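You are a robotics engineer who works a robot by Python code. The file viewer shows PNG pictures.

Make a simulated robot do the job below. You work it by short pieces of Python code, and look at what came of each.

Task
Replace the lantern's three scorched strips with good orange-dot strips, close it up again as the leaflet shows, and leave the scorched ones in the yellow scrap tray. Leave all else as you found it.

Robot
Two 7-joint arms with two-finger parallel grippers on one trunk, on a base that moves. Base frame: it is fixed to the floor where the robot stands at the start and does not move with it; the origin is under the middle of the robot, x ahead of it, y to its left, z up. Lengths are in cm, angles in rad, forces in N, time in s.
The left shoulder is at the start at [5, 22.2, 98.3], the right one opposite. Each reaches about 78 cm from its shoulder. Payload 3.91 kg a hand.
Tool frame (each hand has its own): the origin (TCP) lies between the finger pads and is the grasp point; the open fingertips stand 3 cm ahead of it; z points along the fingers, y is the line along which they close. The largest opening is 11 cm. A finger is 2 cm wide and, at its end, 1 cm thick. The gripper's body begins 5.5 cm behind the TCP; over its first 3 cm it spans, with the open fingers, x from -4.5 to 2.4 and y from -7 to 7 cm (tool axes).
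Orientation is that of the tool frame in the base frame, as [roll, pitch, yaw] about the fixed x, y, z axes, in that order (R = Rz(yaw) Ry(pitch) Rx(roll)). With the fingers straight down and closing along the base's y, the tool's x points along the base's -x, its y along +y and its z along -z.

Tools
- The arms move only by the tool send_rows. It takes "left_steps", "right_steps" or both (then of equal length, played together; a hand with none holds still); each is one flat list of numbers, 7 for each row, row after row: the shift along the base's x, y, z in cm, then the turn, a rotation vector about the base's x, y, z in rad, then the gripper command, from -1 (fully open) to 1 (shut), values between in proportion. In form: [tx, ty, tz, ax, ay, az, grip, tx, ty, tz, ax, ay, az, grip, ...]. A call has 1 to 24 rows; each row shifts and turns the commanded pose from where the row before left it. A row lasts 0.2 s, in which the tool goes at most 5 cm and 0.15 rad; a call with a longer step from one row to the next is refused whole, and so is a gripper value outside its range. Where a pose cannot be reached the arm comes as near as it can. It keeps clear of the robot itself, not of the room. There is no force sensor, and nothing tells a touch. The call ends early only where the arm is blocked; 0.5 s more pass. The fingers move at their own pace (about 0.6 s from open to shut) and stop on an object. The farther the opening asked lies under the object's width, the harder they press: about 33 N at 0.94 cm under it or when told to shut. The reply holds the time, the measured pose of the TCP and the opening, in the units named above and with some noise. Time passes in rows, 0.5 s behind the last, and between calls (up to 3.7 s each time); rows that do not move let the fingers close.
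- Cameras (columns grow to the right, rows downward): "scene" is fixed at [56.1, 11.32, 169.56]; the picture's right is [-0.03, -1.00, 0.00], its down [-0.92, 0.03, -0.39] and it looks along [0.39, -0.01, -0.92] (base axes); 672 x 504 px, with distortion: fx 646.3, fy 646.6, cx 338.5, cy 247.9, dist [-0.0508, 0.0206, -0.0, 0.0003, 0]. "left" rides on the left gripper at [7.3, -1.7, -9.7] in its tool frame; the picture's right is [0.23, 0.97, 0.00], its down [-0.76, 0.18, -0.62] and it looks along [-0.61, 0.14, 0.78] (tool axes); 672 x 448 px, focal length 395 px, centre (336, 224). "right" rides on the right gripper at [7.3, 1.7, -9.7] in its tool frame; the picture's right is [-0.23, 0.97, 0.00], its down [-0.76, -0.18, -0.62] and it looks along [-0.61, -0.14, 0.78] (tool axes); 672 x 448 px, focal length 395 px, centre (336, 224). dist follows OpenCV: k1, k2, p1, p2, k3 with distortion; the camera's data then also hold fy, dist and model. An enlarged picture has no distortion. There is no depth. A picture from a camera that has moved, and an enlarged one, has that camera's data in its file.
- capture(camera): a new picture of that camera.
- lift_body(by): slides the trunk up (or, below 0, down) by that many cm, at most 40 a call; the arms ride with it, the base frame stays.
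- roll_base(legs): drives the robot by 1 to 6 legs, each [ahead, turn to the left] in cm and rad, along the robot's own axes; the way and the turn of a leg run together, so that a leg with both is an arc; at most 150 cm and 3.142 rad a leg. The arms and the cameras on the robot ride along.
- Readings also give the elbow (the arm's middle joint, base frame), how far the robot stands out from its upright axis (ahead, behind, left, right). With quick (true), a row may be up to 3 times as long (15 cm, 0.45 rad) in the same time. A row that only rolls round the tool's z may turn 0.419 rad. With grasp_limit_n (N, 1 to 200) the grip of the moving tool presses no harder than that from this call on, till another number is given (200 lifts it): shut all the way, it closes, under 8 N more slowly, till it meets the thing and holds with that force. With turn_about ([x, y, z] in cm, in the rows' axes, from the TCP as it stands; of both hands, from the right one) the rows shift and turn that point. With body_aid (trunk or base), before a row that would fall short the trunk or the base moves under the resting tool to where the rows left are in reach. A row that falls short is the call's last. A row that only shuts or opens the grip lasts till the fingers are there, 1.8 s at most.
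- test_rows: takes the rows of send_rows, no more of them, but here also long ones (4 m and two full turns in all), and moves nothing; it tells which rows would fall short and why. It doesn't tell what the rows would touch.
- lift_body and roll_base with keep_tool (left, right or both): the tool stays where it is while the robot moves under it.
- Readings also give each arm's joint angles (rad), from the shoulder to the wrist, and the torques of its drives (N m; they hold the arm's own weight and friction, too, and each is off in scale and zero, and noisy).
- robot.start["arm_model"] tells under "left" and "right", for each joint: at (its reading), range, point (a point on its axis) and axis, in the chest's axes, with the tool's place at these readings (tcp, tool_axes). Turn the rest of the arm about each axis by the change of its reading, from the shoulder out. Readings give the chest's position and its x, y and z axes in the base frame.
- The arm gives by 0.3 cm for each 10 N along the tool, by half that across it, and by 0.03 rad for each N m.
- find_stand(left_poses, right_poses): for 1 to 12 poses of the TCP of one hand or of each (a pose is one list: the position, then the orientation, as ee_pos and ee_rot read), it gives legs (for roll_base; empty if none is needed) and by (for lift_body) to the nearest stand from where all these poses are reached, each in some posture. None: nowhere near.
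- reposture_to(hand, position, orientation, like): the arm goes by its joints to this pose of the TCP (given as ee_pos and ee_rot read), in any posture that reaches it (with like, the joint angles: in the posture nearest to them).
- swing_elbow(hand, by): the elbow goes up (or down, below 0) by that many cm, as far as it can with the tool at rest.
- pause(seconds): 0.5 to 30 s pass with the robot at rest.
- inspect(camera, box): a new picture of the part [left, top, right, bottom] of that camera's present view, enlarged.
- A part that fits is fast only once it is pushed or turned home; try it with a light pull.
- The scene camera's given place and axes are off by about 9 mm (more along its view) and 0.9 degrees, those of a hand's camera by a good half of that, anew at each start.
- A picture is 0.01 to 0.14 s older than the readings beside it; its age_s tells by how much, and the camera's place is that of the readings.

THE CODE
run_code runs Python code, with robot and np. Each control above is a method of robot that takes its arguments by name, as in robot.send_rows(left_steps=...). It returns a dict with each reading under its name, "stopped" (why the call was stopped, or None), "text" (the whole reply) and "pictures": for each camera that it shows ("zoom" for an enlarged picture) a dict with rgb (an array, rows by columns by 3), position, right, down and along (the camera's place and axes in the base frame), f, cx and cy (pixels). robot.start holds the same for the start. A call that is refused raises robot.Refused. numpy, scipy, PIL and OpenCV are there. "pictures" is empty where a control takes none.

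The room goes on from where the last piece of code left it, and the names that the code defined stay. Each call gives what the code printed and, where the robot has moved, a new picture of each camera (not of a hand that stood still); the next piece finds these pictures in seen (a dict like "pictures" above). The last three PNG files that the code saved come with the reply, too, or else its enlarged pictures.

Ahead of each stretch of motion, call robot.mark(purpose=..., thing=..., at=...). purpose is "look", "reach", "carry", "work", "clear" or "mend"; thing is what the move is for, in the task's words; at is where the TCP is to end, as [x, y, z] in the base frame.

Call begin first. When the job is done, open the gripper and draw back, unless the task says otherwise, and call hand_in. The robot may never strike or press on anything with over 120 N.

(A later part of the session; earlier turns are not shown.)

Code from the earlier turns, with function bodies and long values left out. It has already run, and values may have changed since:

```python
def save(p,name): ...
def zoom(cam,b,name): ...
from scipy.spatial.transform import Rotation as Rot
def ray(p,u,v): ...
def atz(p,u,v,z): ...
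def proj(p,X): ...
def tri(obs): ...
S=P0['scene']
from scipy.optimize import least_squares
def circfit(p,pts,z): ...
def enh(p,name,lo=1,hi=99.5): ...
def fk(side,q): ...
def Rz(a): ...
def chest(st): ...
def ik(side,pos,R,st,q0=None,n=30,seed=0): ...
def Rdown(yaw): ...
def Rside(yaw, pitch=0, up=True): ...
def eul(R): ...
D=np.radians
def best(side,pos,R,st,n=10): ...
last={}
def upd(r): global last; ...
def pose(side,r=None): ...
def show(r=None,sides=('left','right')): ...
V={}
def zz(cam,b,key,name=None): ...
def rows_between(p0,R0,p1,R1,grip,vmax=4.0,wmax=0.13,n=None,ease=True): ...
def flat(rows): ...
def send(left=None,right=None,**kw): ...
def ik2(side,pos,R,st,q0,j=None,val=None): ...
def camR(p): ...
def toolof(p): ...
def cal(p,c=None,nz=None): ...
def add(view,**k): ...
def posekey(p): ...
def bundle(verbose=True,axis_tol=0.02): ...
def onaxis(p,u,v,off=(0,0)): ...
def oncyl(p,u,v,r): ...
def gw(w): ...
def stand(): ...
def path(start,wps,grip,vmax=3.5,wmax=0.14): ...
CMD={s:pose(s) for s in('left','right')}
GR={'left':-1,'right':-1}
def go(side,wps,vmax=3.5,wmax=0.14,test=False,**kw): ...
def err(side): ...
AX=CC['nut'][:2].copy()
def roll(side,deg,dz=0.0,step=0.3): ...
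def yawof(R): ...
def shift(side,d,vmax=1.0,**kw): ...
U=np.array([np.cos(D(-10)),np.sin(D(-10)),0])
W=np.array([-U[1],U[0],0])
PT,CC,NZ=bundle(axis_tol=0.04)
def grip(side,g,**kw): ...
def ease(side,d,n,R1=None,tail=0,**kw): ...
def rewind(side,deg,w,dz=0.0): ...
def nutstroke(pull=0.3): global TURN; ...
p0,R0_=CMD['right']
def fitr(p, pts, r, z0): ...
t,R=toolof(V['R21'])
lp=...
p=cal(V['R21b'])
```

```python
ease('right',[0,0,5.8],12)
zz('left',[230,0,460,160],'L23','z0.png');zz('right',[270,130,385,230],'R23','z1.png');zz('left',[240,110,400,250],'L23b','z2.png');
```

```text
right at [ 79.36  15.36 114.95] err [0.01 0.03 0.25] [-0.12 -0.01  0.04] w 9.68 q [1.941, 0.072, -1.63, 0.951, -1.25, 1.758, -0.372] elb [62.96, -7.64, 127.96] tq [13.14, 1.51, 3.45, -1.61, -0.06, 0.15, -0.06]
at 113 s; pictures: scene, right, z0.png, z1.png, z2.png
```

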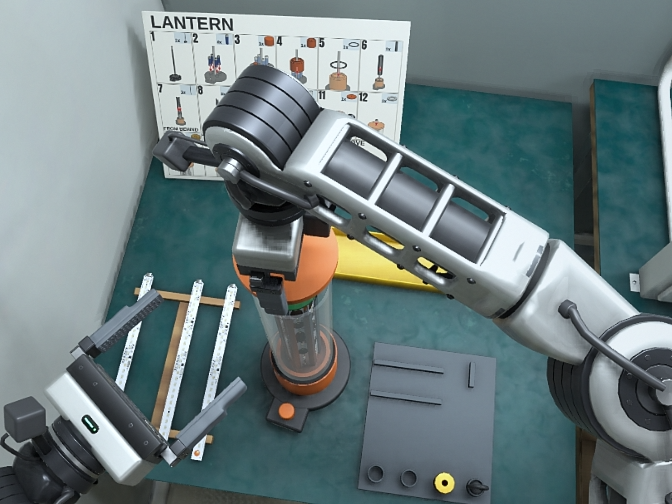

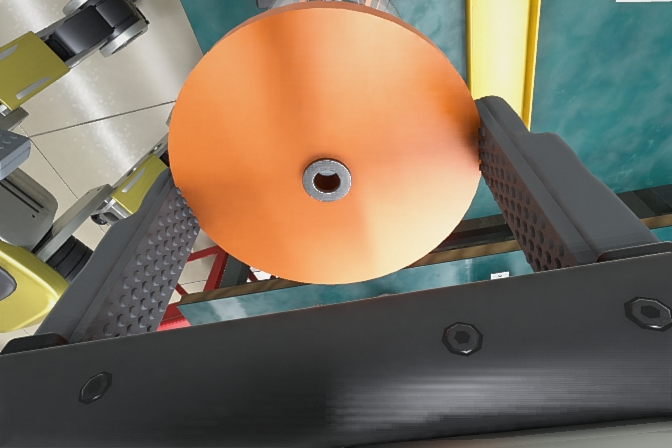

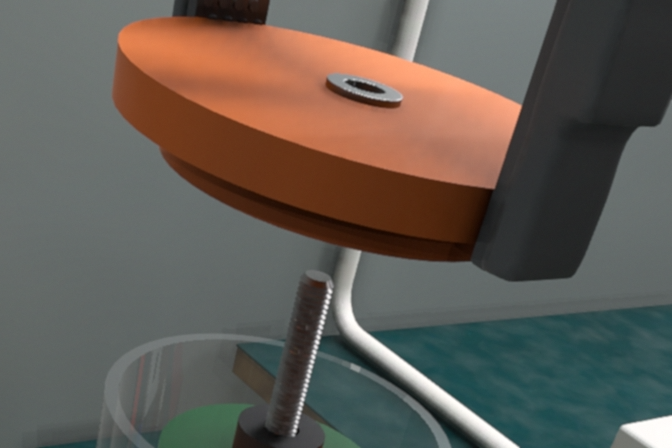

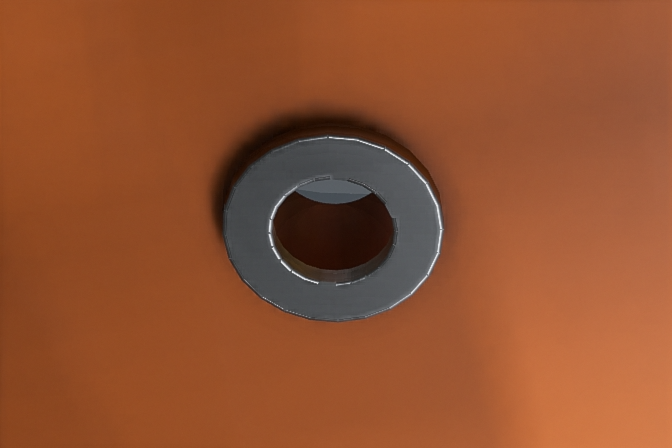

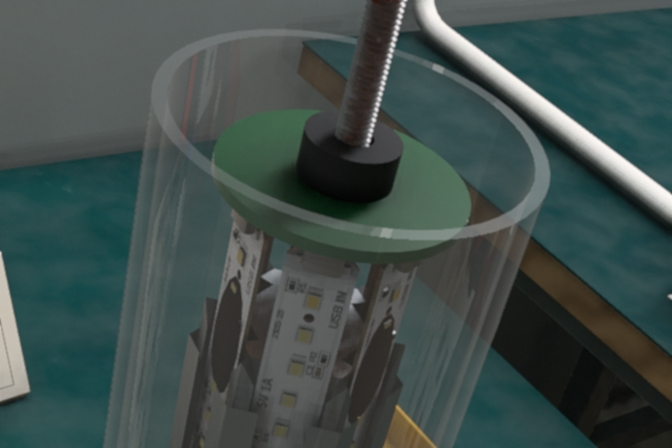

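```python
from scipy.interpolate import PchipInterpolator
from scipy.spatial.transform import Slerp
def smooth_rows(start,wps,g0,vmax=3.5,wmax=0.13,ramp=3,n=None):
    P=np.array([start[0]]+[np.array(w[0],float) for w in wps]);Rs=Rot.from_matrix([start[1]]+[w[1] for w in wps])
    gs=[];g=g0
    for w in wps: g=w[2] if len(w)>2 else g;gs.append(g)
    seg=np.maximum(np.linalg.norm(np.diff(P,axis=0),axis=1)/vmax,[(Rs[i+1]*Rs[i].inv()).magnitude()/wmax for i in range(len(wps))])+1e-6
    T=np.r_[0,np.cumsum(seg)];f=PchipInterpolator(T,P) if len(T)>2 else (lambda t:P[0]+np.outer(t/T[-1],P[1]-P[0]));sl=Slerp(T,Rs)
    m=int(np.ceil(T[-1]+ramp)) if n is None else n
    while True:
        k=np.arange(m)+0.5;v=np.minimum(1,np.minimum(k,m-k)/max(ramp,0.5));v=np.sin(v*np.pi/2)**1.5
        t=np.r_[0,np.cumsum(v)];t=np.clip(t/t[-1]*T[-1],0,T[-1]);X=f(t);Q=sl(t)
        d=np.diff(X,axis=0);rv=np.array([(Q[i+1]*Q[i].inv()).as_rotvec() for i in range(m)])
        if np.linalg.norm(d,axis=1).max()<4.9 and np.linalg.norm(rv,axis=1).max()<0.148: break
        m+=1
    gi=np.clip(np.searchsorted(T,t[1:]-1e-9)-1,0,len(wps)-1)
    return [[*d[i],*rv[i],gs[gi[i]]] for i in range(m)]
def flow(side,wps,vmax=4,wmax=0.13,ramp=3,test=False,tail=0,**kw):
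    rows=smooth_rows(CMD[side],wps,GR[side],vmax,wmax,ramp);rows+=[[0]*6+[rows[-1][6]]]*tail
    if test:
        tr=rows
        if len(rows)>24:
            A=np.array(rows);tr=[]
            for i in range(0,len(A),2):
                b=A[i:i+2];q=Rot.identity()
                for r_ in b: q=Rot.from_rotvec(r_[3:6])*q
                tr.append([*b[:,:3].sum(0),*q.as_rotvec(),b[-1,6]])
        print(len(rows),robot.test_rows(**{side+'_steps':flat(tr)})['text']);return rows
    r=send(**{side:rows},**kw);CMD[side]=(np.array(wps[-1][0],float),wps[-1][1]);GR[side]=rows[-1][6];err(side);return r
p=cal(V['L23']);print('rim bottom',oncyl(p,300,210,4.96),'plug bottom',oncyl(p,300,237,3.9),'top',oncyl(p,300,157,4.96))
p=cal(V['L23b']);print('tube top',oncyl(p,330,230,4.28),'hub top',oncyl(p,345,163,1.1),'hub bottom',oncyl(p,338,196,1.1),'hub w',onaxis(p,299,155),onaxis(p,401,168),'disc',onaxis(p,213,160),onaxis(p,470,205))
LIDXY=(PT['c1']+7.3*U-12.8*W)[:2];print(LIDXY)
R0_=CMD['right'][1]
wps=[([76,8,115.5],Rdown(D(68))),([70,-3,108],Rdown(D(40))),([67.6,-8,90],Rdown(D(5))),([*LIDXY,73],Rdown(D(-10)))]
flow('right',wps,vmax=3,ramp=4,test=True);
```

```text
rim bottom (np.float64(112.3), np.float64(121.4)) plug bottom (np.float64(111.5), np.float64(120.8)) top (np.float64(113.14), np.float64(119.0))
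tube top (np.float64(105.82), np.float64(128.4)) hub top (np.float64(105.54), np.float64(128.5)) hub bottom (np.float64(104.73), np.float64(129.7)) hub w (np.float64(104.87), 1.0) (np.float64(105.19), -1.22) disc (np.float64(104.37), 2.8) (np.float64(104.89), -2.89)
[67.34216085 -8.75751641]
24 every row is in reach
at 113 s; pictures: scene
```

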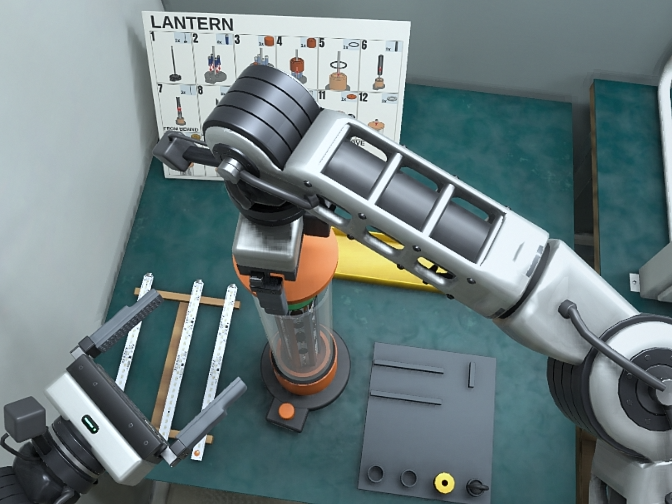

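```python
robot.mark(purpose='carry',thing='lantern lid',at=[*LIDXY,69.7])
flow('right',wps,vmax=3,ramp=4);
zz('right',[270,130,385,230],'R24','z1.png');print(toolof(V['R24'])[0])
```

```text
right at [67.16 -8.74 73.16] err [-0.18  0.02  0.16] [-0.08  0.07  0.32] w 9.68 q [1.288, 0.826, -2.096, 1.744, -1.96, 0.908, 1.4] elb [58.52, -28.99, 110.88] tq [8.39, 1.78, 3.44, 1.87, -0.15, 0.1, -0.01]
[67.28160048 -8.6190436  73.38621942]
at 118 s; pictures: scene, right, left, z1.png
```

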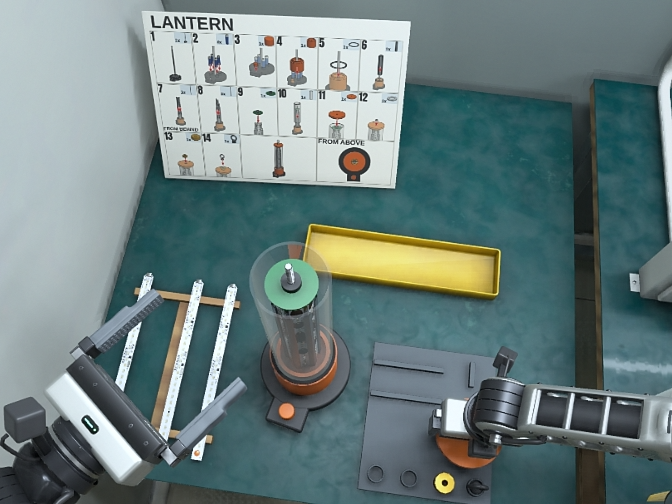

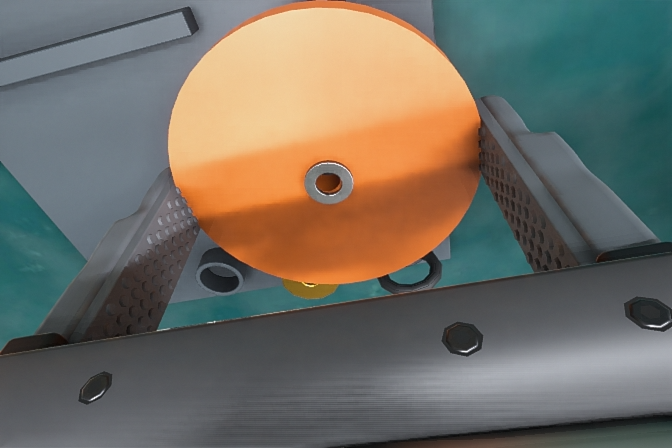

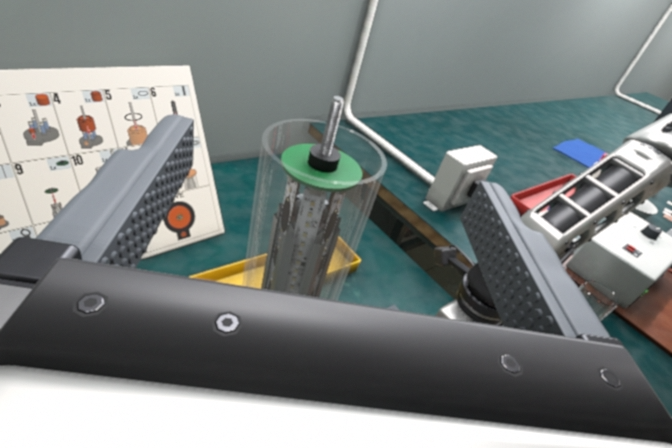

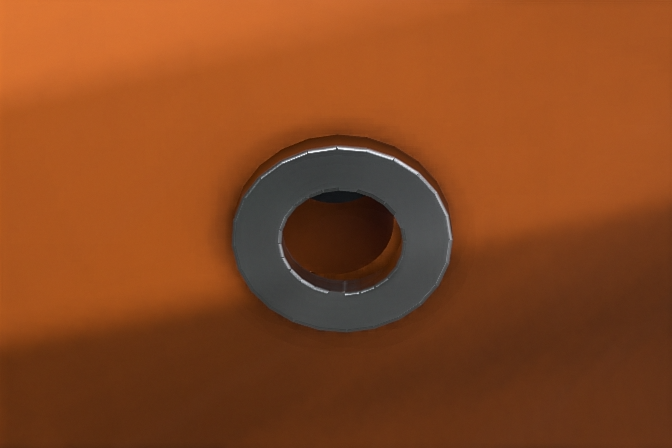

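```python
ease('right',[0.05,0,-3.55],8,tail=1)
zz('right',[270,130,385,230],'R25','z1.png');print(toolof(V['R25'])[0])
```

```text
right at [67.42 -8.79 70.09] err [ 0.03 -0.03  0.64] [-0.03  0.01  0.03] w 9.67 q [1.208, 0.773, -2.089, 1.634, -1.976, 0.848, 1.388] elb [58.34, -27.98, 108.52] tq [6.34, 1.11, 2.42, 0.03, -0.18, -0.51, -0.01]
[67.42080964 -8.64264142 70.08429187]
at 120 s; pictures: scene, right, left, z1.png
```

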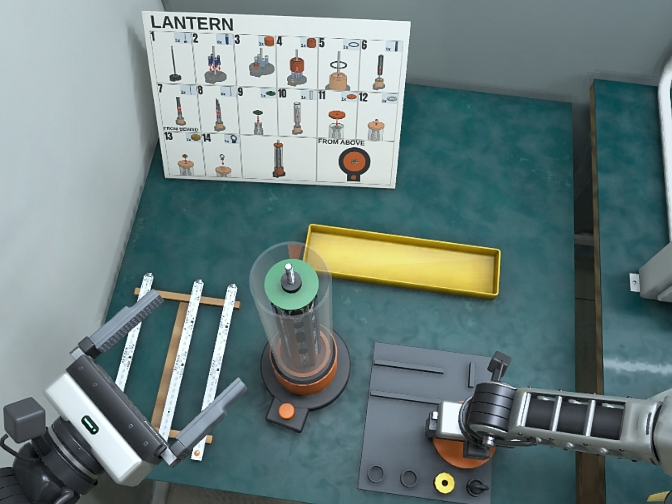

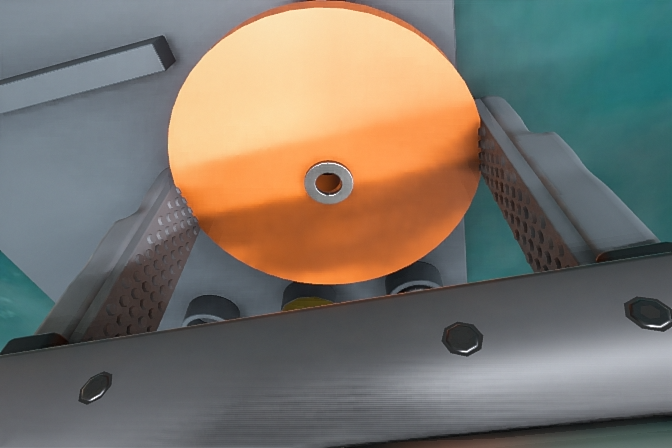

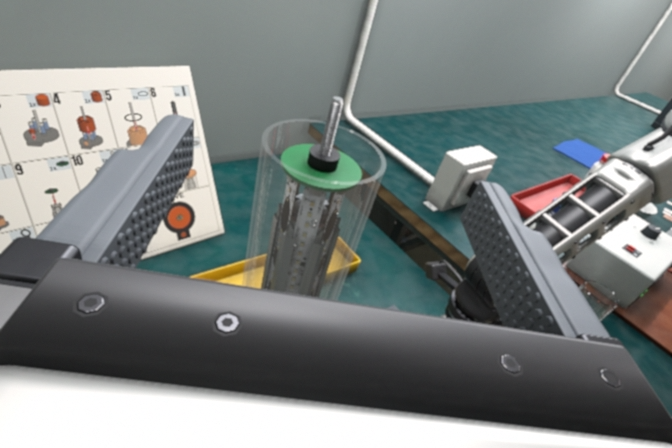

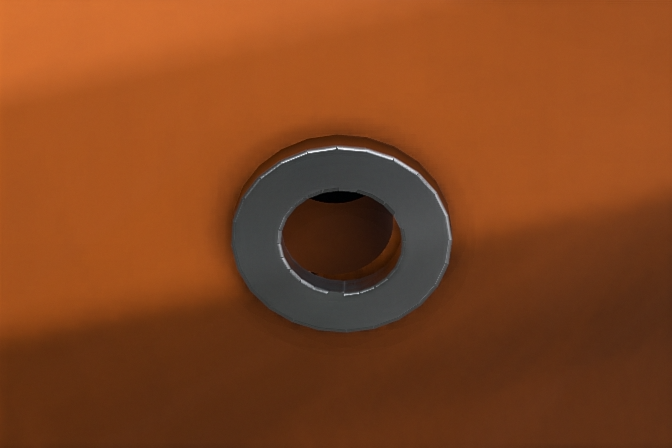

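```python
robot.mark(purpose='clear',thing='lantern lid',at=[*LIDXY,76])
p0,R0_=CMD['right']
send(right=[[0,0,0.2,0,0,0,1],[0,0,0.2,0,0,0,1],[0,0,0,0,0,0,-1]]);CMD['right']=(p0+[0,0,.4],R0_);GR['right']=-1;err('right')
LID_CMD=CMD['right'];zz('right',[270,130,385,230],'R26','z0.png')
p0,R0_=CMD['right']
robot.mark(purpose='reach',thing='green board',at=[*AX,107.9])
flow('right',[(p0+[0,0,6],R0_),([68,-6,92],Rdown(D(15)),gw(3.5)),([71,1,110],Rdown(D(50))),([76.5,10.5,115],Rdown(D(72))),([79.35,15.3,113.6],Rdown(D(80)))],vmax=4.3,tail=1)
zz('right',[240,10,420,190],'R27','z1.png');zz('left',[240,85,400,215],'L27','z2.png');
```

```text
right at [67.25 -8.77 70.06] err [-0.14 -0.01  0.21] [-0.03  0.01  0.03] w 10.97 q [1.208, 0.777, -2.089, 1.641, -1.983, 0.85, 1.395] elb [58.34, -27.98, 108.52] tq [8.37, 3.18, 3.12, 1.59, -0.03, -0.03, 0.0]
right at [ 79.36  15.28 113.95] err [ 0.01 -0.02  0.35] [ 0.1   0.25 -0.07] w 3.5 q [1.922, 0.084, -1.635, 0.976, -1.257, 1.737, -0.363] elb [63.38, -7.79, 127.56] tq [11.77, 2.07, 3.26, -0.89, -0.06, 0.03, 0.01]
at 125 s; pictures: scene, right, left, z0.png, z1.png, z2.png
```

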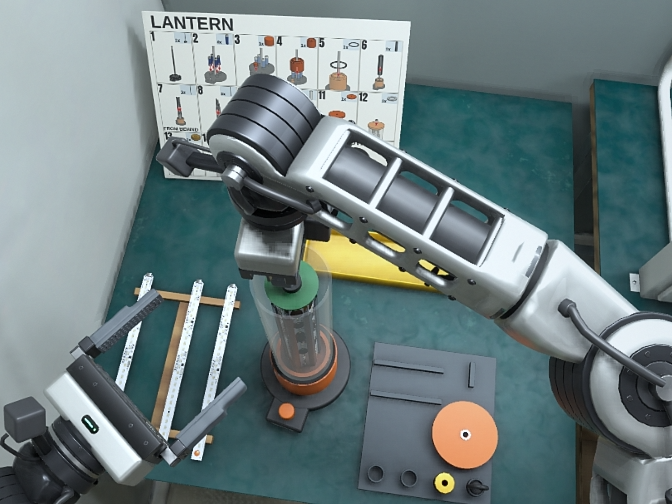

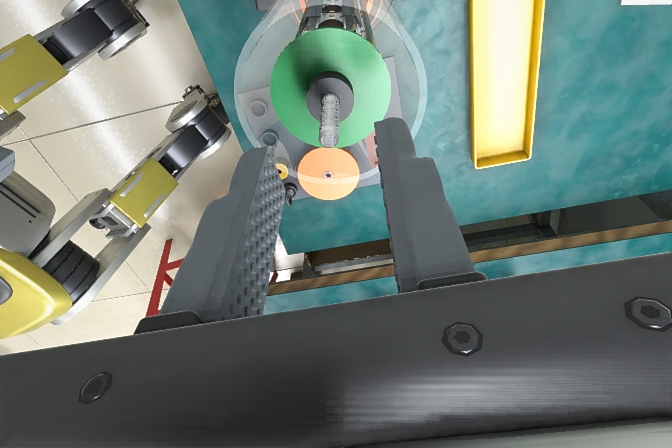

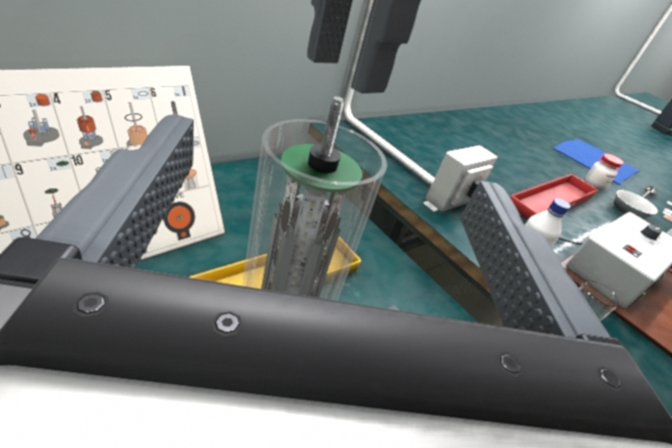

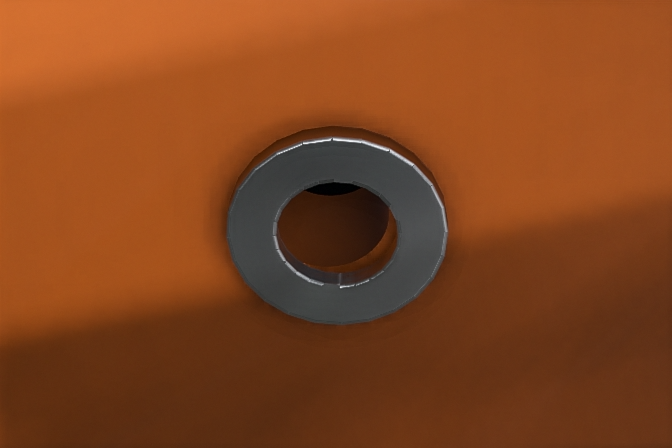

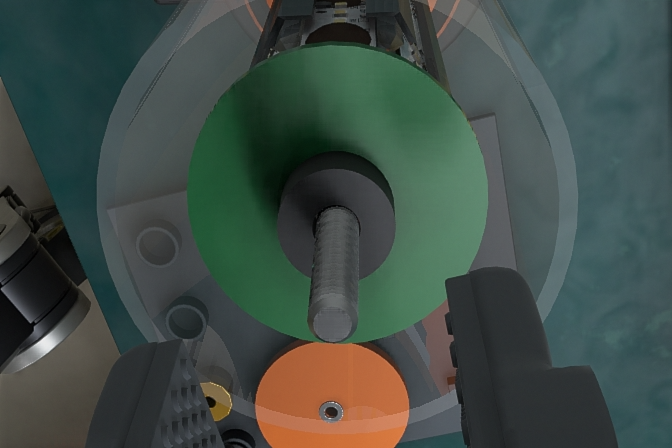

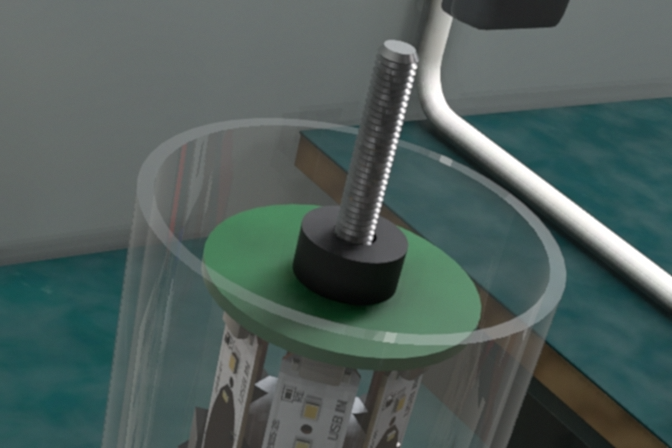

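```python
p=cal(V['R27']);t,R=toolof(V['R27']);print(t)
print('rod top',atz(p,332,324,109.46))
bp=[(188,195),(212,105),(262,58),(335,43),(410,64),(465,115),(488,190),(470,268),(400,330),(280,332),(215,282)]
hp=[(277,220),(295,182),(337,167),(378,184),(396,222),(380,262),(295,265)]
for z in(104.4,104.7): print('board',z,circfit(p,bp,z))
for z in(105.3,105.55,105.8): print('hub',z,circfit(p,hp,z))
print('tube',circfit(p,[(97,210),(120,310),(560,290),(578,200),(555,90),(125,85)],105.85))
p=cal(V['L27'])
print('rod',onaxis(p,399,47))
for z in(104.4,104.7):print('board',z,circfit(p,[(204,252),(225,222),(290,204),(430,240),(470,275),(481,300),(460,332),(400,356),(330,347),(240,305)],z))
for z in(105.3,105.55,105.8):print('hub',z,circfit(p,[(300,222),(312,209),(335,206),(390,222),(408,241),(396,259),(360,263),(318,247)],z))
print('tube',circfit(p,[(137,190),(165,138),(265,117),(400,135),(500,185),(565,270),(520,327),(420,345),(300,322),(190,265)],105.85))
```

```text
[ 79.36235373  15.29942072 113.89746888]
rod top [ 79.3665005   15.29929141 109.46      ]
board 104.4 (array([79.3 , 15.24,  2.9 ]), np.float64(0.05))
board 104.7 (array([79.35, 15.33,  2.85]), np.float64(0.05))
hub 105.3 (array([79.3 , 15.22,  1.09]), np.float64(0.02))
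hub 105.55 (array([79.35, 15.3 ,  1.08]), np.float64(0.02))
hub 105.8 (array([79.39, 15.39,  1.06]), np.float64(0.02))
tube (array([79.33, 15.24,  4.33]), np.float64(0.06))
rod (np.float64(109.49), -0.0)
board 104.4 (array([79.72, 14.9 ,  2.9 ]), np.float64(0.13))
board 104.7 (array([79.39, 15.33,  2.84]), np.float64(0.13))
hub 105.3 (array([79.79, 14.86,  1.14]), np.float64(0.03))
hub 105.55 (array([79.49, 15.24,  1.11]), np.float64(0.03))
hub 105.8 (array([79.2 , 15.62,  1.09]), np.float64(0.03))
tube (array([79.6 , 15.15,  4.39]), np.float64(0.13))
at 125 s; pictures: none, as the robot has not moved
```

```python
ease('right',[0,0,-6.0],7,tail=1)
zz('left',[240,85,400,215],'L28','z0.png')
grip('right',1)
BRD_ON=CMD['right'];zz('right',[240,60,420,260],'R28','z2.png')
robot.mark(purpose='carry',thing='green board',at=[*AX,115])
ease('right',[0,0,0.7],4)
zz('left',[240,85,400,215],'L28b','z1.png');
```

```text
right at [ 79.29  15.3  107.88] err [-0.06  0.    0.28] [ 0.09  0.19 -0.19] w 3.5 q [1.827, 0.129, -1.676, 1.094, -1.309, 1.625, -0.309] elb [64.07, -9.34, 124.79] tq [11.88, 1.14, 3.74, -1.34, -0.1, 0.0, -0.05]
right at [ 79.29  15.32 107.87] err [-0.06  0.02  0.27] [ 0.09  0.19 -0.19] w 2.02 q [1.827, 0.129, -1.676, 1.094, -1.311, 1.625, -0.309] elb [64.07, -9.34, 124.79] tq [11.96, 2.09, 3.75, -0.55, -0.07, 0.01, 0.01]
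right at [ 79.44  15.23 108.57] err [ 0.09 -0.07  0.27] [ 0.1   0.25 -0.19] w 2.02 q [1.838, 0.126, -1.669, 1.086, -1.304, 1.639, -0.314] elb [64.02, -9.2, 125.2] tq [12.57, 1.8, 3.46, -0.51, 0.02, 0.04, 0.0]
at 128 s; pictures: scene, right, left, z0.png, z2.png, z1.png
```

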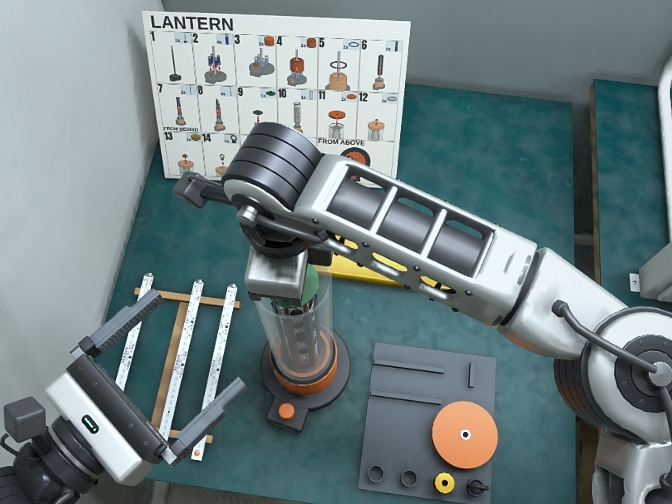

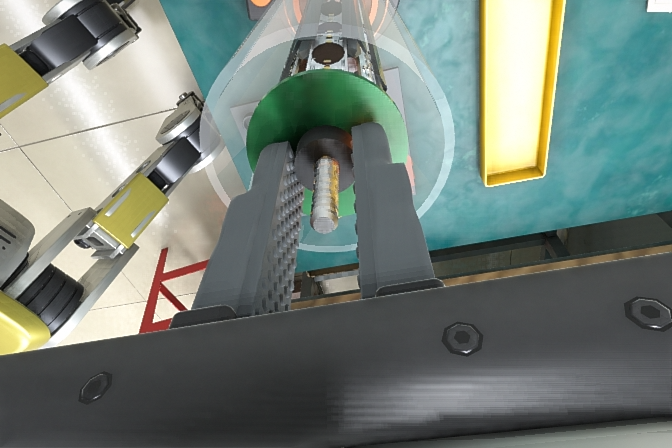

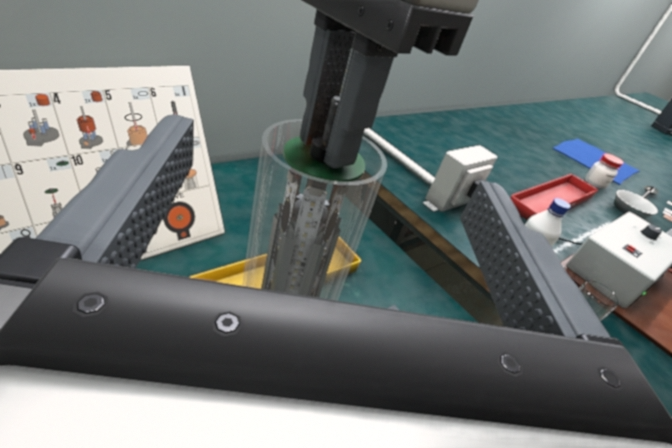

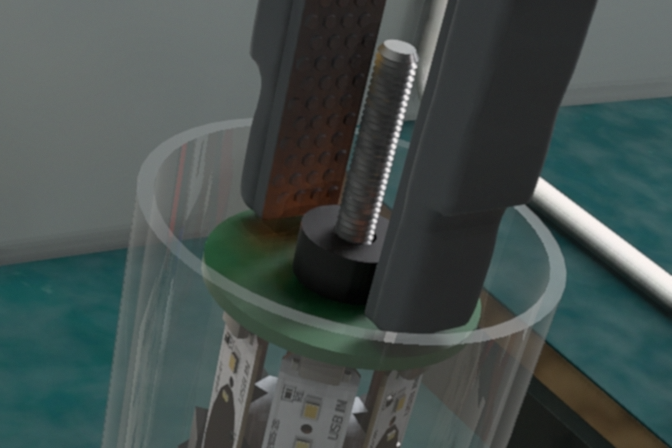

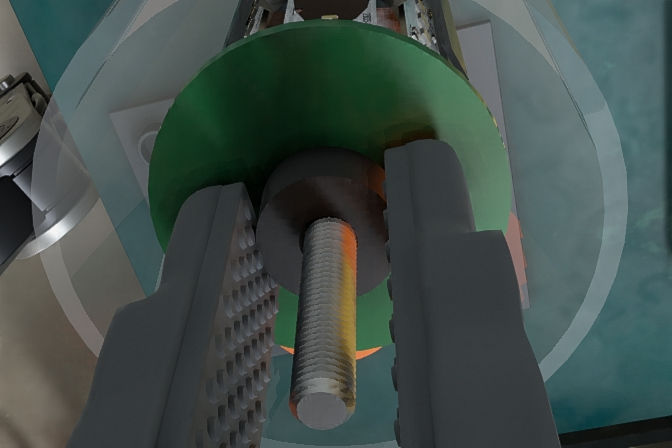

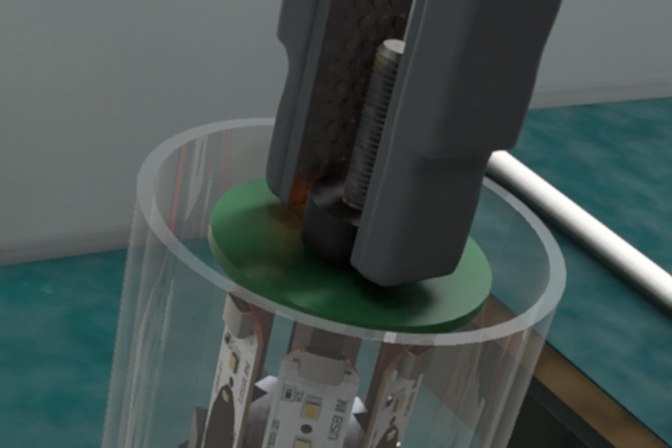

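```python
ease('right',[0,0,7.3],10)
zz('left',[260,10,430,140],'L29','z0.png');zz('left',[250,130,390,260],'L29b','z1.png');zz('right',[240,60,420,260],'R29','z2.png');
```

```text
right at [ 79.37  15.2  115.96] err [ 0.02 -0.1   0.36] [ 0.09  0.19 -0.19] w 2.02 q [1.948, 0.068, -1.613, 0.93, -1.253, 1.778, -0.38] elb [62.81, -7.59, 128.39] tq [12.44, 1.61, 3.41, -1.42, -0.05, 0.08, 0.0]
at 131 s; pictures: scene, right, z0.png, z1.png, z2.png
```

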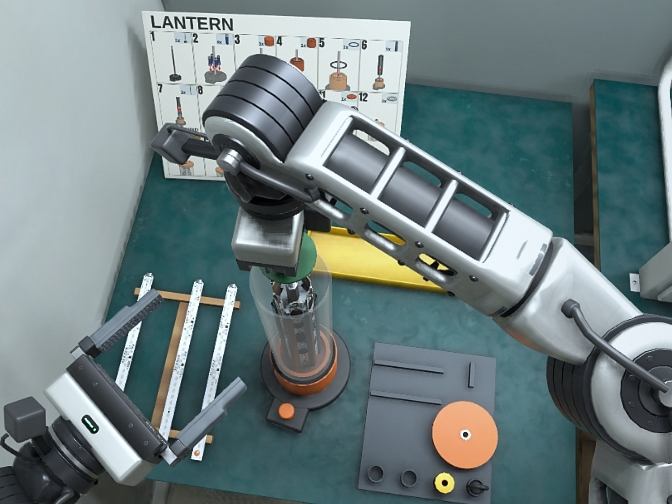

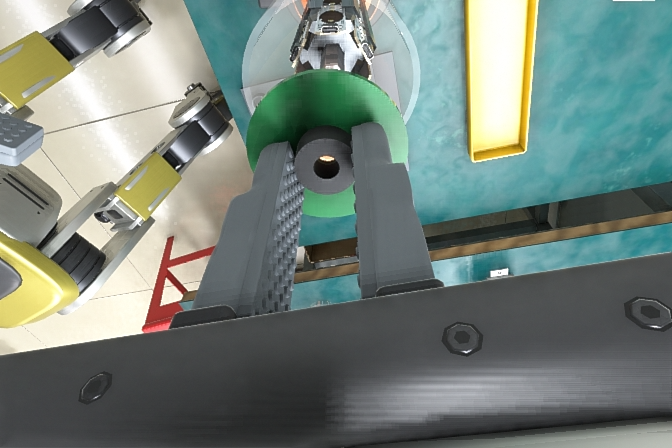

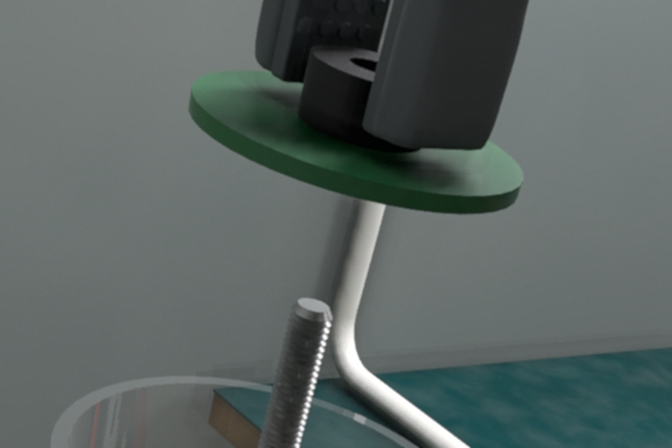

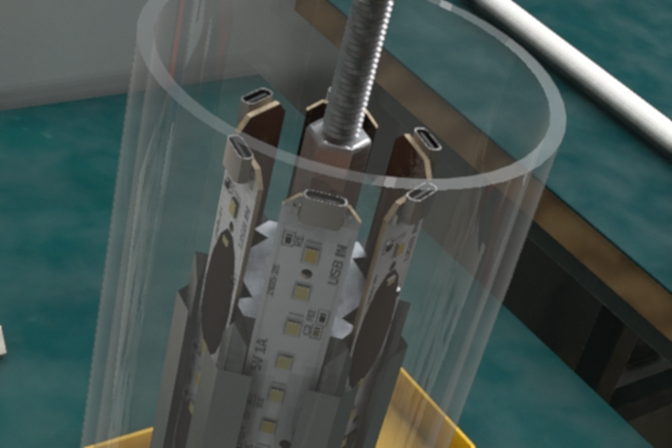

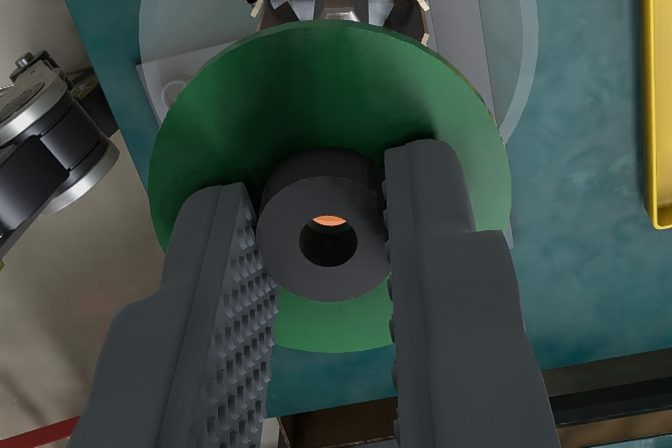

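```python
BXY=(PT['c1']+6.3*U-2.0*W)[:2];print(BXY)
robot.mark(purpose='carry',thing='green board',at=[*BXY,70.2])
R0_=CMD['right'][1]
flow('right',[([75.5,8,116],R0_),([70,1.5,107],R0_),([68.3,1.8,90],R0_),([*BXY,72],R0_)],vmax=4,ramp=3)
ease('right',[0,0,-1.95],4,tail=1)
zz('right',[240,40,420,240],'R30','z0.png');print(toolof(V['R30'])[0])
zz('scene',[255,255,330,330],'S30','z1.png');
```

```text
[68.23275342  2.0520555 ]
right at [68.36  2.04 72.18] err [ 0.13 -0.01  0.18] [ 0.09  0.19 -0.19] w 2.02 q [1.225, 0.51, -2.011, 1.576, -1.932, 0.99, -0.024] elb [61.93, -20.78, 107.51] tq [9.47, 0.7, 3.16, 1.58, -0.11, -0.02, -0.05]
right at [68.25  2.04 70.32] err [ 0.02 -0.01  0.27] [ 0.09  0.19 -0.19] w 2.02 q [1.185, 0.487, -2.016, 1.517, -1.946, 0.956, -0.042] elb [61.77, -20.16, 106.14] tq [9.64, 1.15, 3.21, 1.38, -0.21, -0.03, 0.01]
[68.35504707  1.98982803 70.43022187]
at 136 s; pictures: scene, right, z0.png, z1.png
```

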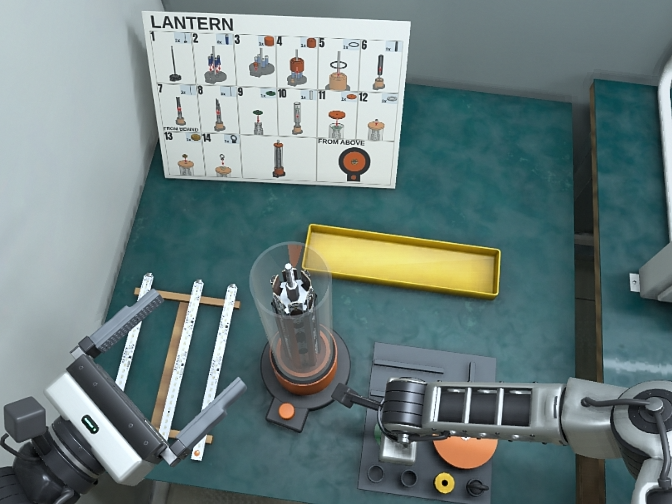

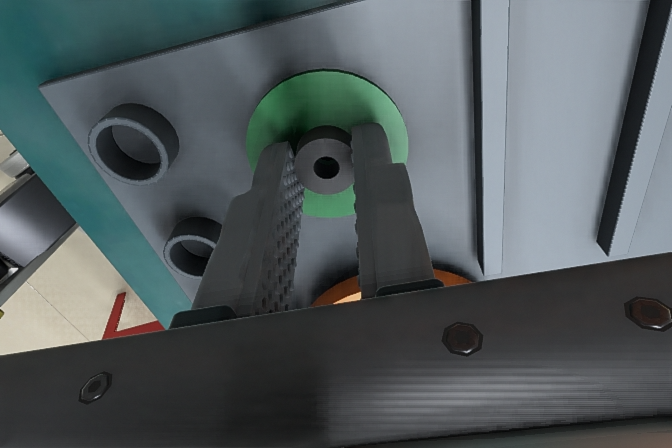

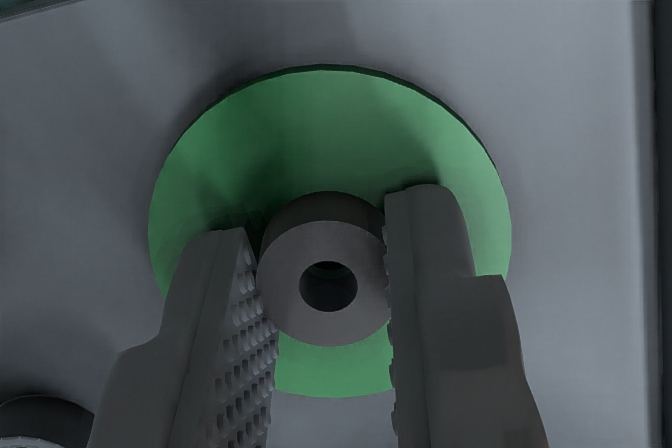

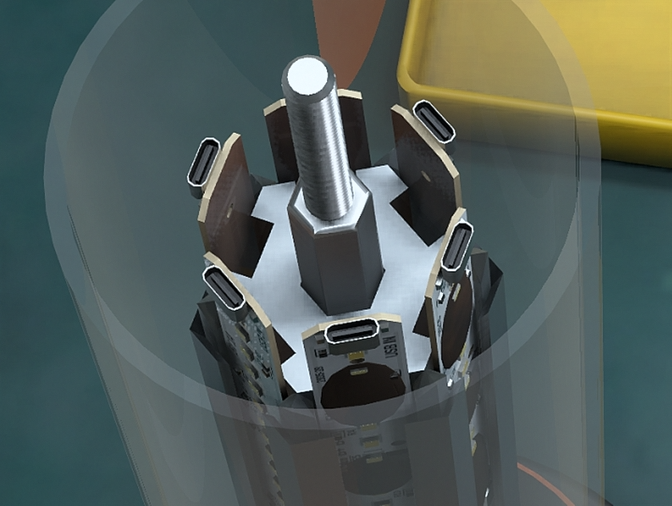

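```python
ease('right',[0,0,-0.4],2,tail=1)
robot.mark(purpose='clear',thing='green board',at=[*BXY,76])
grip('right',gw(3.6));BRD_CMD=CMD['right']
zz('right',[240,40,420,240],'R31','z0.png')
p=cal(V['S30'])
print('rod top',onaxis(p,307,75),'hex',onaxis(p,330,200))
for z in (103.8,104.2):
    print(z)
    for n,uv in dict(u189=(353,331),u129=(224,287),u69=(204,163),u309=(434,121),u249=(458,246)).items():
        X=atz(p,*uv,z);d=X[:2]-AX;print(' ',n,np.linalg.norm(d).round(2),np.degrees(np.arctan2(d[1],d[0])).round(1))
zz('scene',[268,272,320,322],'S31','z1.png');zz('left',[265,150,355,240],'L31','z2.png');
```

```text
right at [68.28  2.04 70.27] err [ 0.05 -0.01  0.62] [ 0.06  0.02 -0.24] w 2.02 q [1.203, 0.48, -2.04, 1.517, -1.93, 0.941, -0.033] elb [62.01, -19.87, 106.77] tq [6.71, -0.23, 2.61, 0.96, -0.19, -0.42, -0.01]
right at [68.33  2.01 69.88] err [ 0.1  -0.04  0.23] [ 0.04 -0.1  -0.24] w 3.64 q [1.196, 0.476, -2.044, 1.51, -1.937, 0.937, -0.03] elb [61.63, -20.07, 106.71] tq [8.69, 0.47, 3.02, 1.32, -0.19, -0.09, 0.05]
rod top (np.float64(109.6), -0.01) hex (np.float64(104.23), -0.02)
103.8
  u189 2.08 -170.6
  u129 2.1 126.3
  u69 2.19 66.8
  u309 2.23 -49.2
  u249 2.14 -108.8
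104.2
  u189 2.21 -170.6
  u129 2.16 129.8
  u69 2.1 70.2
  u309 2.14 -52.6
  u249 2.2 -112.2
at 137 s; pictures: scene, right, left, z0.png, z1.png, z2.png
```

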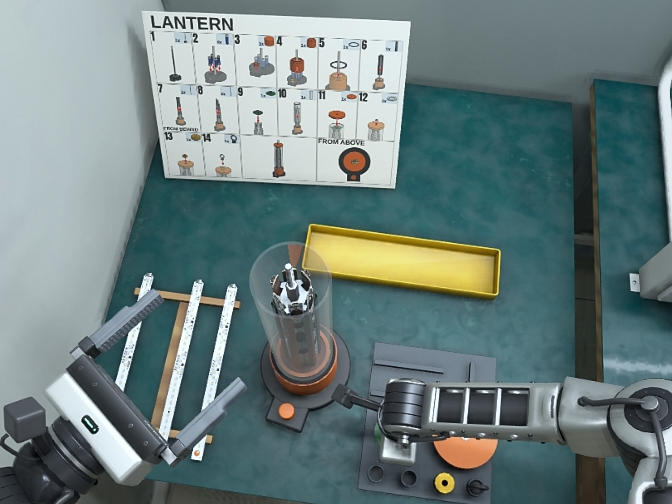

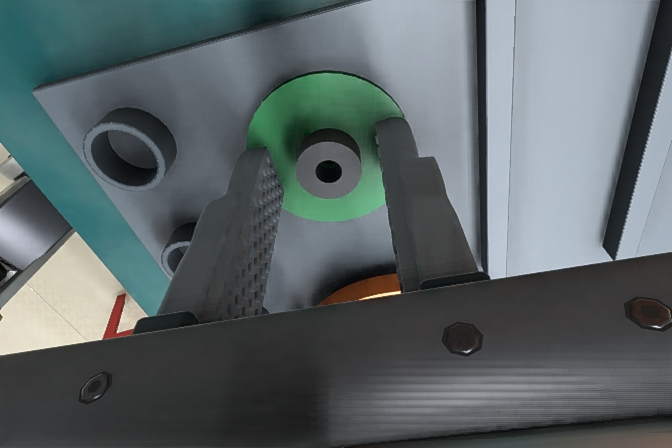

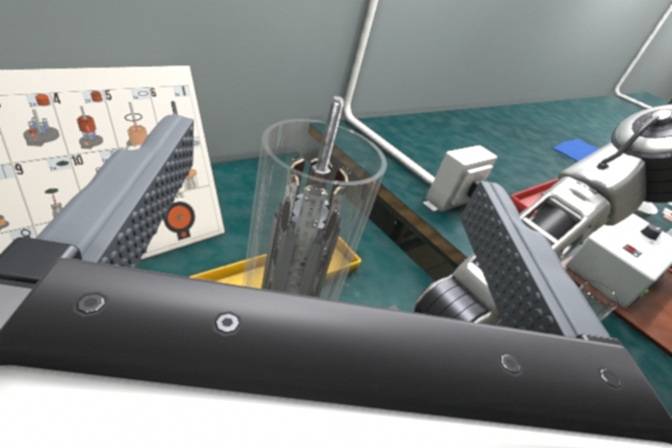

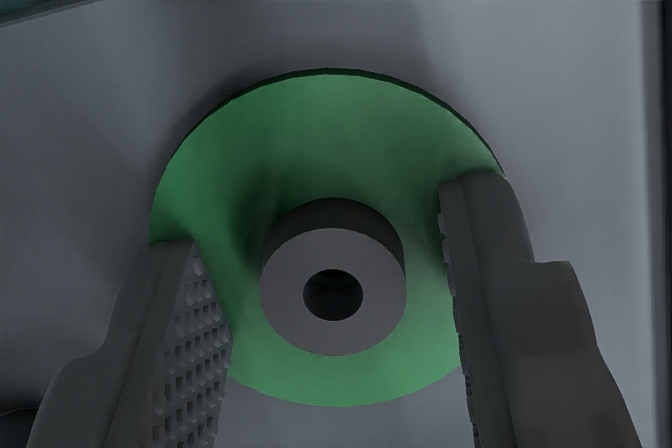

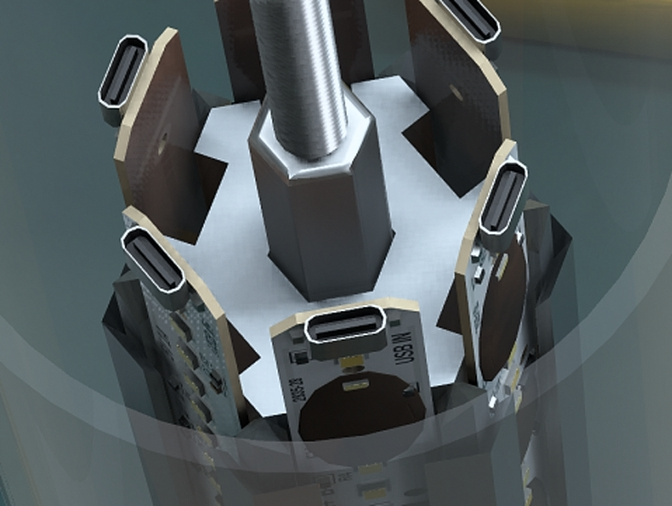

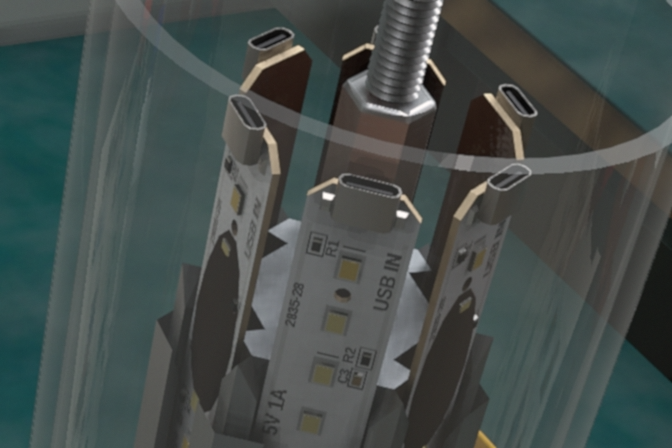

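```python
p=cal(V['pl']);o,d=ray(p,448,131);a=PT['mfl'][:2];t_=((a-o[:2])@d[:2])/(d[:2]@d[:2]);print('table z',(o+t_*d).round(2))
Sc=cal(dict(S,cam='scene'))
for n,(u,v,z) in dict(trayBL=(309,224,68),trayBR=(501,250,68),trayFR=(499,295,68),edgeR1=(575,300,66),edgeR2=(576,420,66),nb1=(599,250,74),nb2=(603,420,74),s1u=(149,274,68),s1d=(104,446,68),s2u=(199,280,68),s2d=(159,455,68),s3u=(233,284,68),s3d=(197,460,68)).items(): print(n,atz(Sc,u,v,z).round(1))
print(tri([(Sc,105,439.5),(cal(V['R13'] if False else dict(V['R4'])),499,121)]))
TUBEXY=np.array([78.5,-21.8])
yw=66;dv=np.array([np.cos(D(yw)),np.sin(D(yw)),0]);A3=np.array([79.4,15.3,0])
p0,R0_=CMD['right']
wps=[(p0+[0,0,6],R0_),([70,0.5,85],Rside(D(72),D(55)),-1),([73,2,94],Rside(D(68),D(15))),(A3-10*dv+[0,0,97],Rside(D(yw)))]
flow('right',wps,test=True);
```

```text
table z [60.43  7.95 65.82]
trayBL [103.8  14.2  68. ]
trayBR [ 97.8 -18.5  68. ]
trayFR [ 89.7 -17.   68. ]
edgeR1 [ 89.  -30.5  66. ]
edgeR2 [ 69.2 -27.1  66. ]
nb1 [ 94.7 -32.7  74. ]
nb2 [ 67.9 -28.   74. ]
s1u [95.5 41.3 68. ]
s1d [67.7 46.1 68. ]
s2u [94.2 32.8 68. ]
s2d [66.1 37.7 68. ]
s3u [93.2 27.1 68. ]
s3d [65.2 31.9 68. ]
(array([68.77777278, 46.47407363, 66.66861658]), [0.08, 0.08])
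17 every row is in reach
at 137 s; pictures: scene
```

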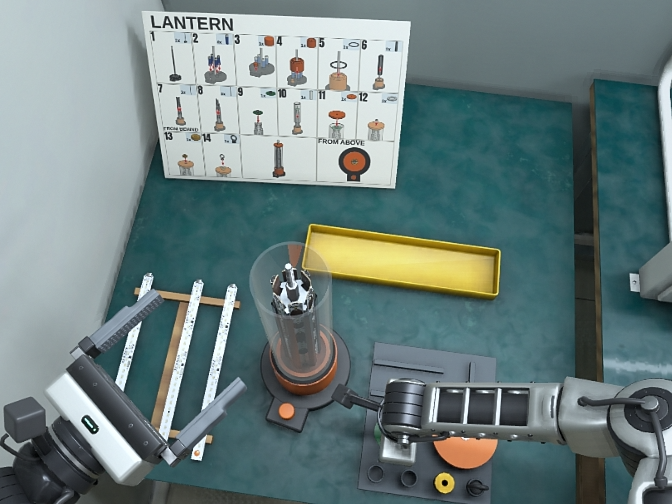

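```python
robot.mark(purpose='reach',thing='lantern glass',at=[79.4,15.3,97])
flow('right',wps,tail=1)
zz('right',[200,0,480,290],'R32','z0.png');
```

```text
right at [75.37  5.93 97.21] err [ 0.04 -0.23  0.21] [ 0.05 -0.01 -0.02] w 11.03 q [0.403, 0.876, -0.782, 1.866, -0.555, 0.311, -1.7] elb [47.37, -31.73, 99.43] tq [7.21, 5.22, 3.6, 4.19, 0.06, 0.04, -0.02]
at 141 s; pictures: scene, right, z0.png
```

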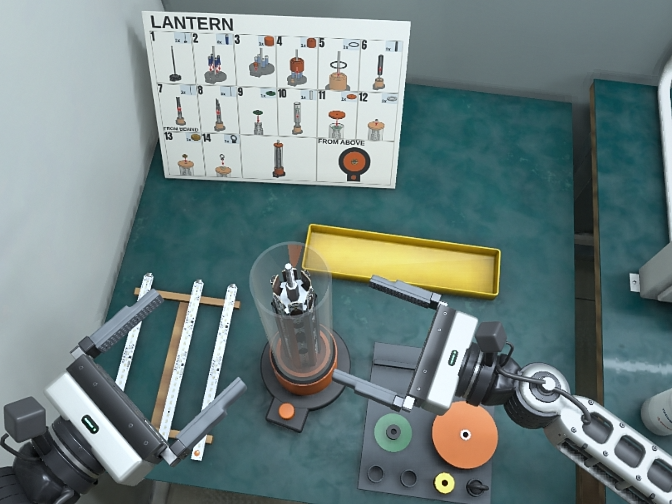

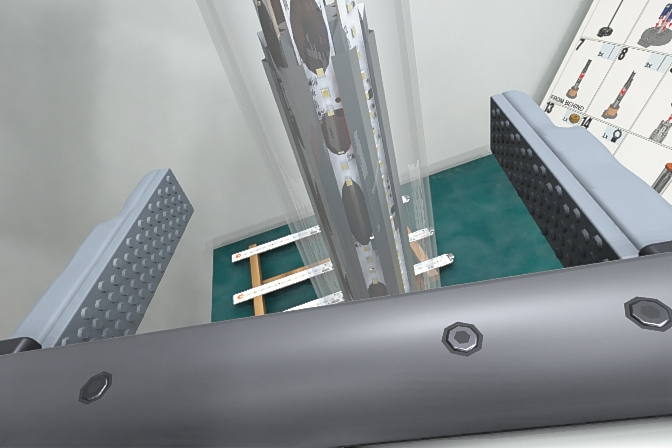

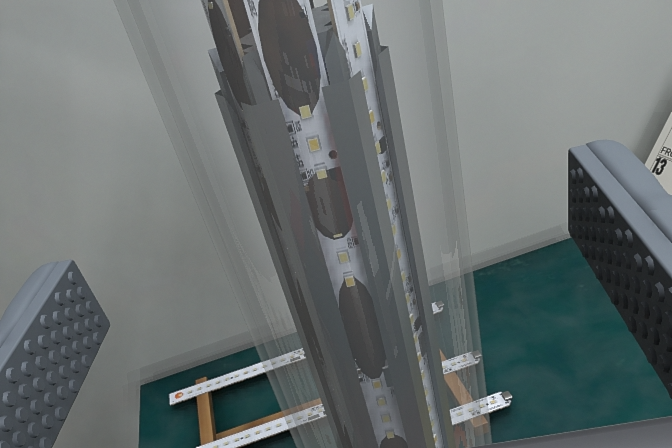

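```python
p=cal(V['R32']);t,R=toolof(V['R32']);AX=np.array([79.4,15.3])
l=onaxis(p,113,0),onaxis(p,442,0),onaxis(p,478,310);print(l,t)
tgt=A3-0.3*dv+[0,0,97];d=tgt-t;d[2]=0;print(d)
ease('right',d,7,tail=1)
grip('right',1,grasp_limit_n=25)
TUBE_ON=CMD['right'];V['R33']=dict(last['pictures']['right'],cam='right') if 'right' in last['pictures'] else None
zz('scene',[255,330,360,410],'S33a','z0.png')
robot.mark(purpose='carry',thing='lantern glass',at=[*AX,133])
ease('right',[0,0,1.2],5)
zz('scene',[255,330,360,410],'S33b','z1.png');zz('left',[240,85,400,215],'L33','z2.png');
```

```text
((np.float64(102.48), 4.41), (np.float64(100.32), -4.25), (np.float64(89.73), -4.31)) [75.33562661  5.98680449 97.3628719 ]
[3.94235239 9.03913187 0.        ]
right at [79.4  15.07 97.19] err [ 0.13 -0.13  0.19] [ 0.04  0.02 -0.13] w 11.03 q [0.679, 0.627, -1.023, 1.662, -0.654, 0.19, -1.602] elb [54.05, -25.16, 98.53] tq [9.29, 2.17, 3.61, 3.94, 0.08, 0.05, 0.0]
right at [79.37 15.1  97.2 ] err [ 0.1 -0.1  0.2] [-0.05 -0.    0.09] w 8.67 q [0.679, 0.627, -1.023, 1.662, -0.654, 0.19, -1.602] elb [54.05, -25.16, 98.53] tq [8.82, 2.38, 3.96, 4.29, 0.04, -0.01, -0.02]
right at [79.37 15.2  98.49] err [ 0.1  -0.    0.29] [ 0.06  0.15 -0.02] w 8.67 q [0.724, 0.649, -1.058, 1.689, -0.649, 0.161, -1.566] elb [54.56, -25.46, 99.51] tq [10.53, 2.52, 4.71, 4.77, 0.04, 0.03, -0.01]
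at 145 s; pictures: scene, right, left, z0.png, z1.png, z2.png
```

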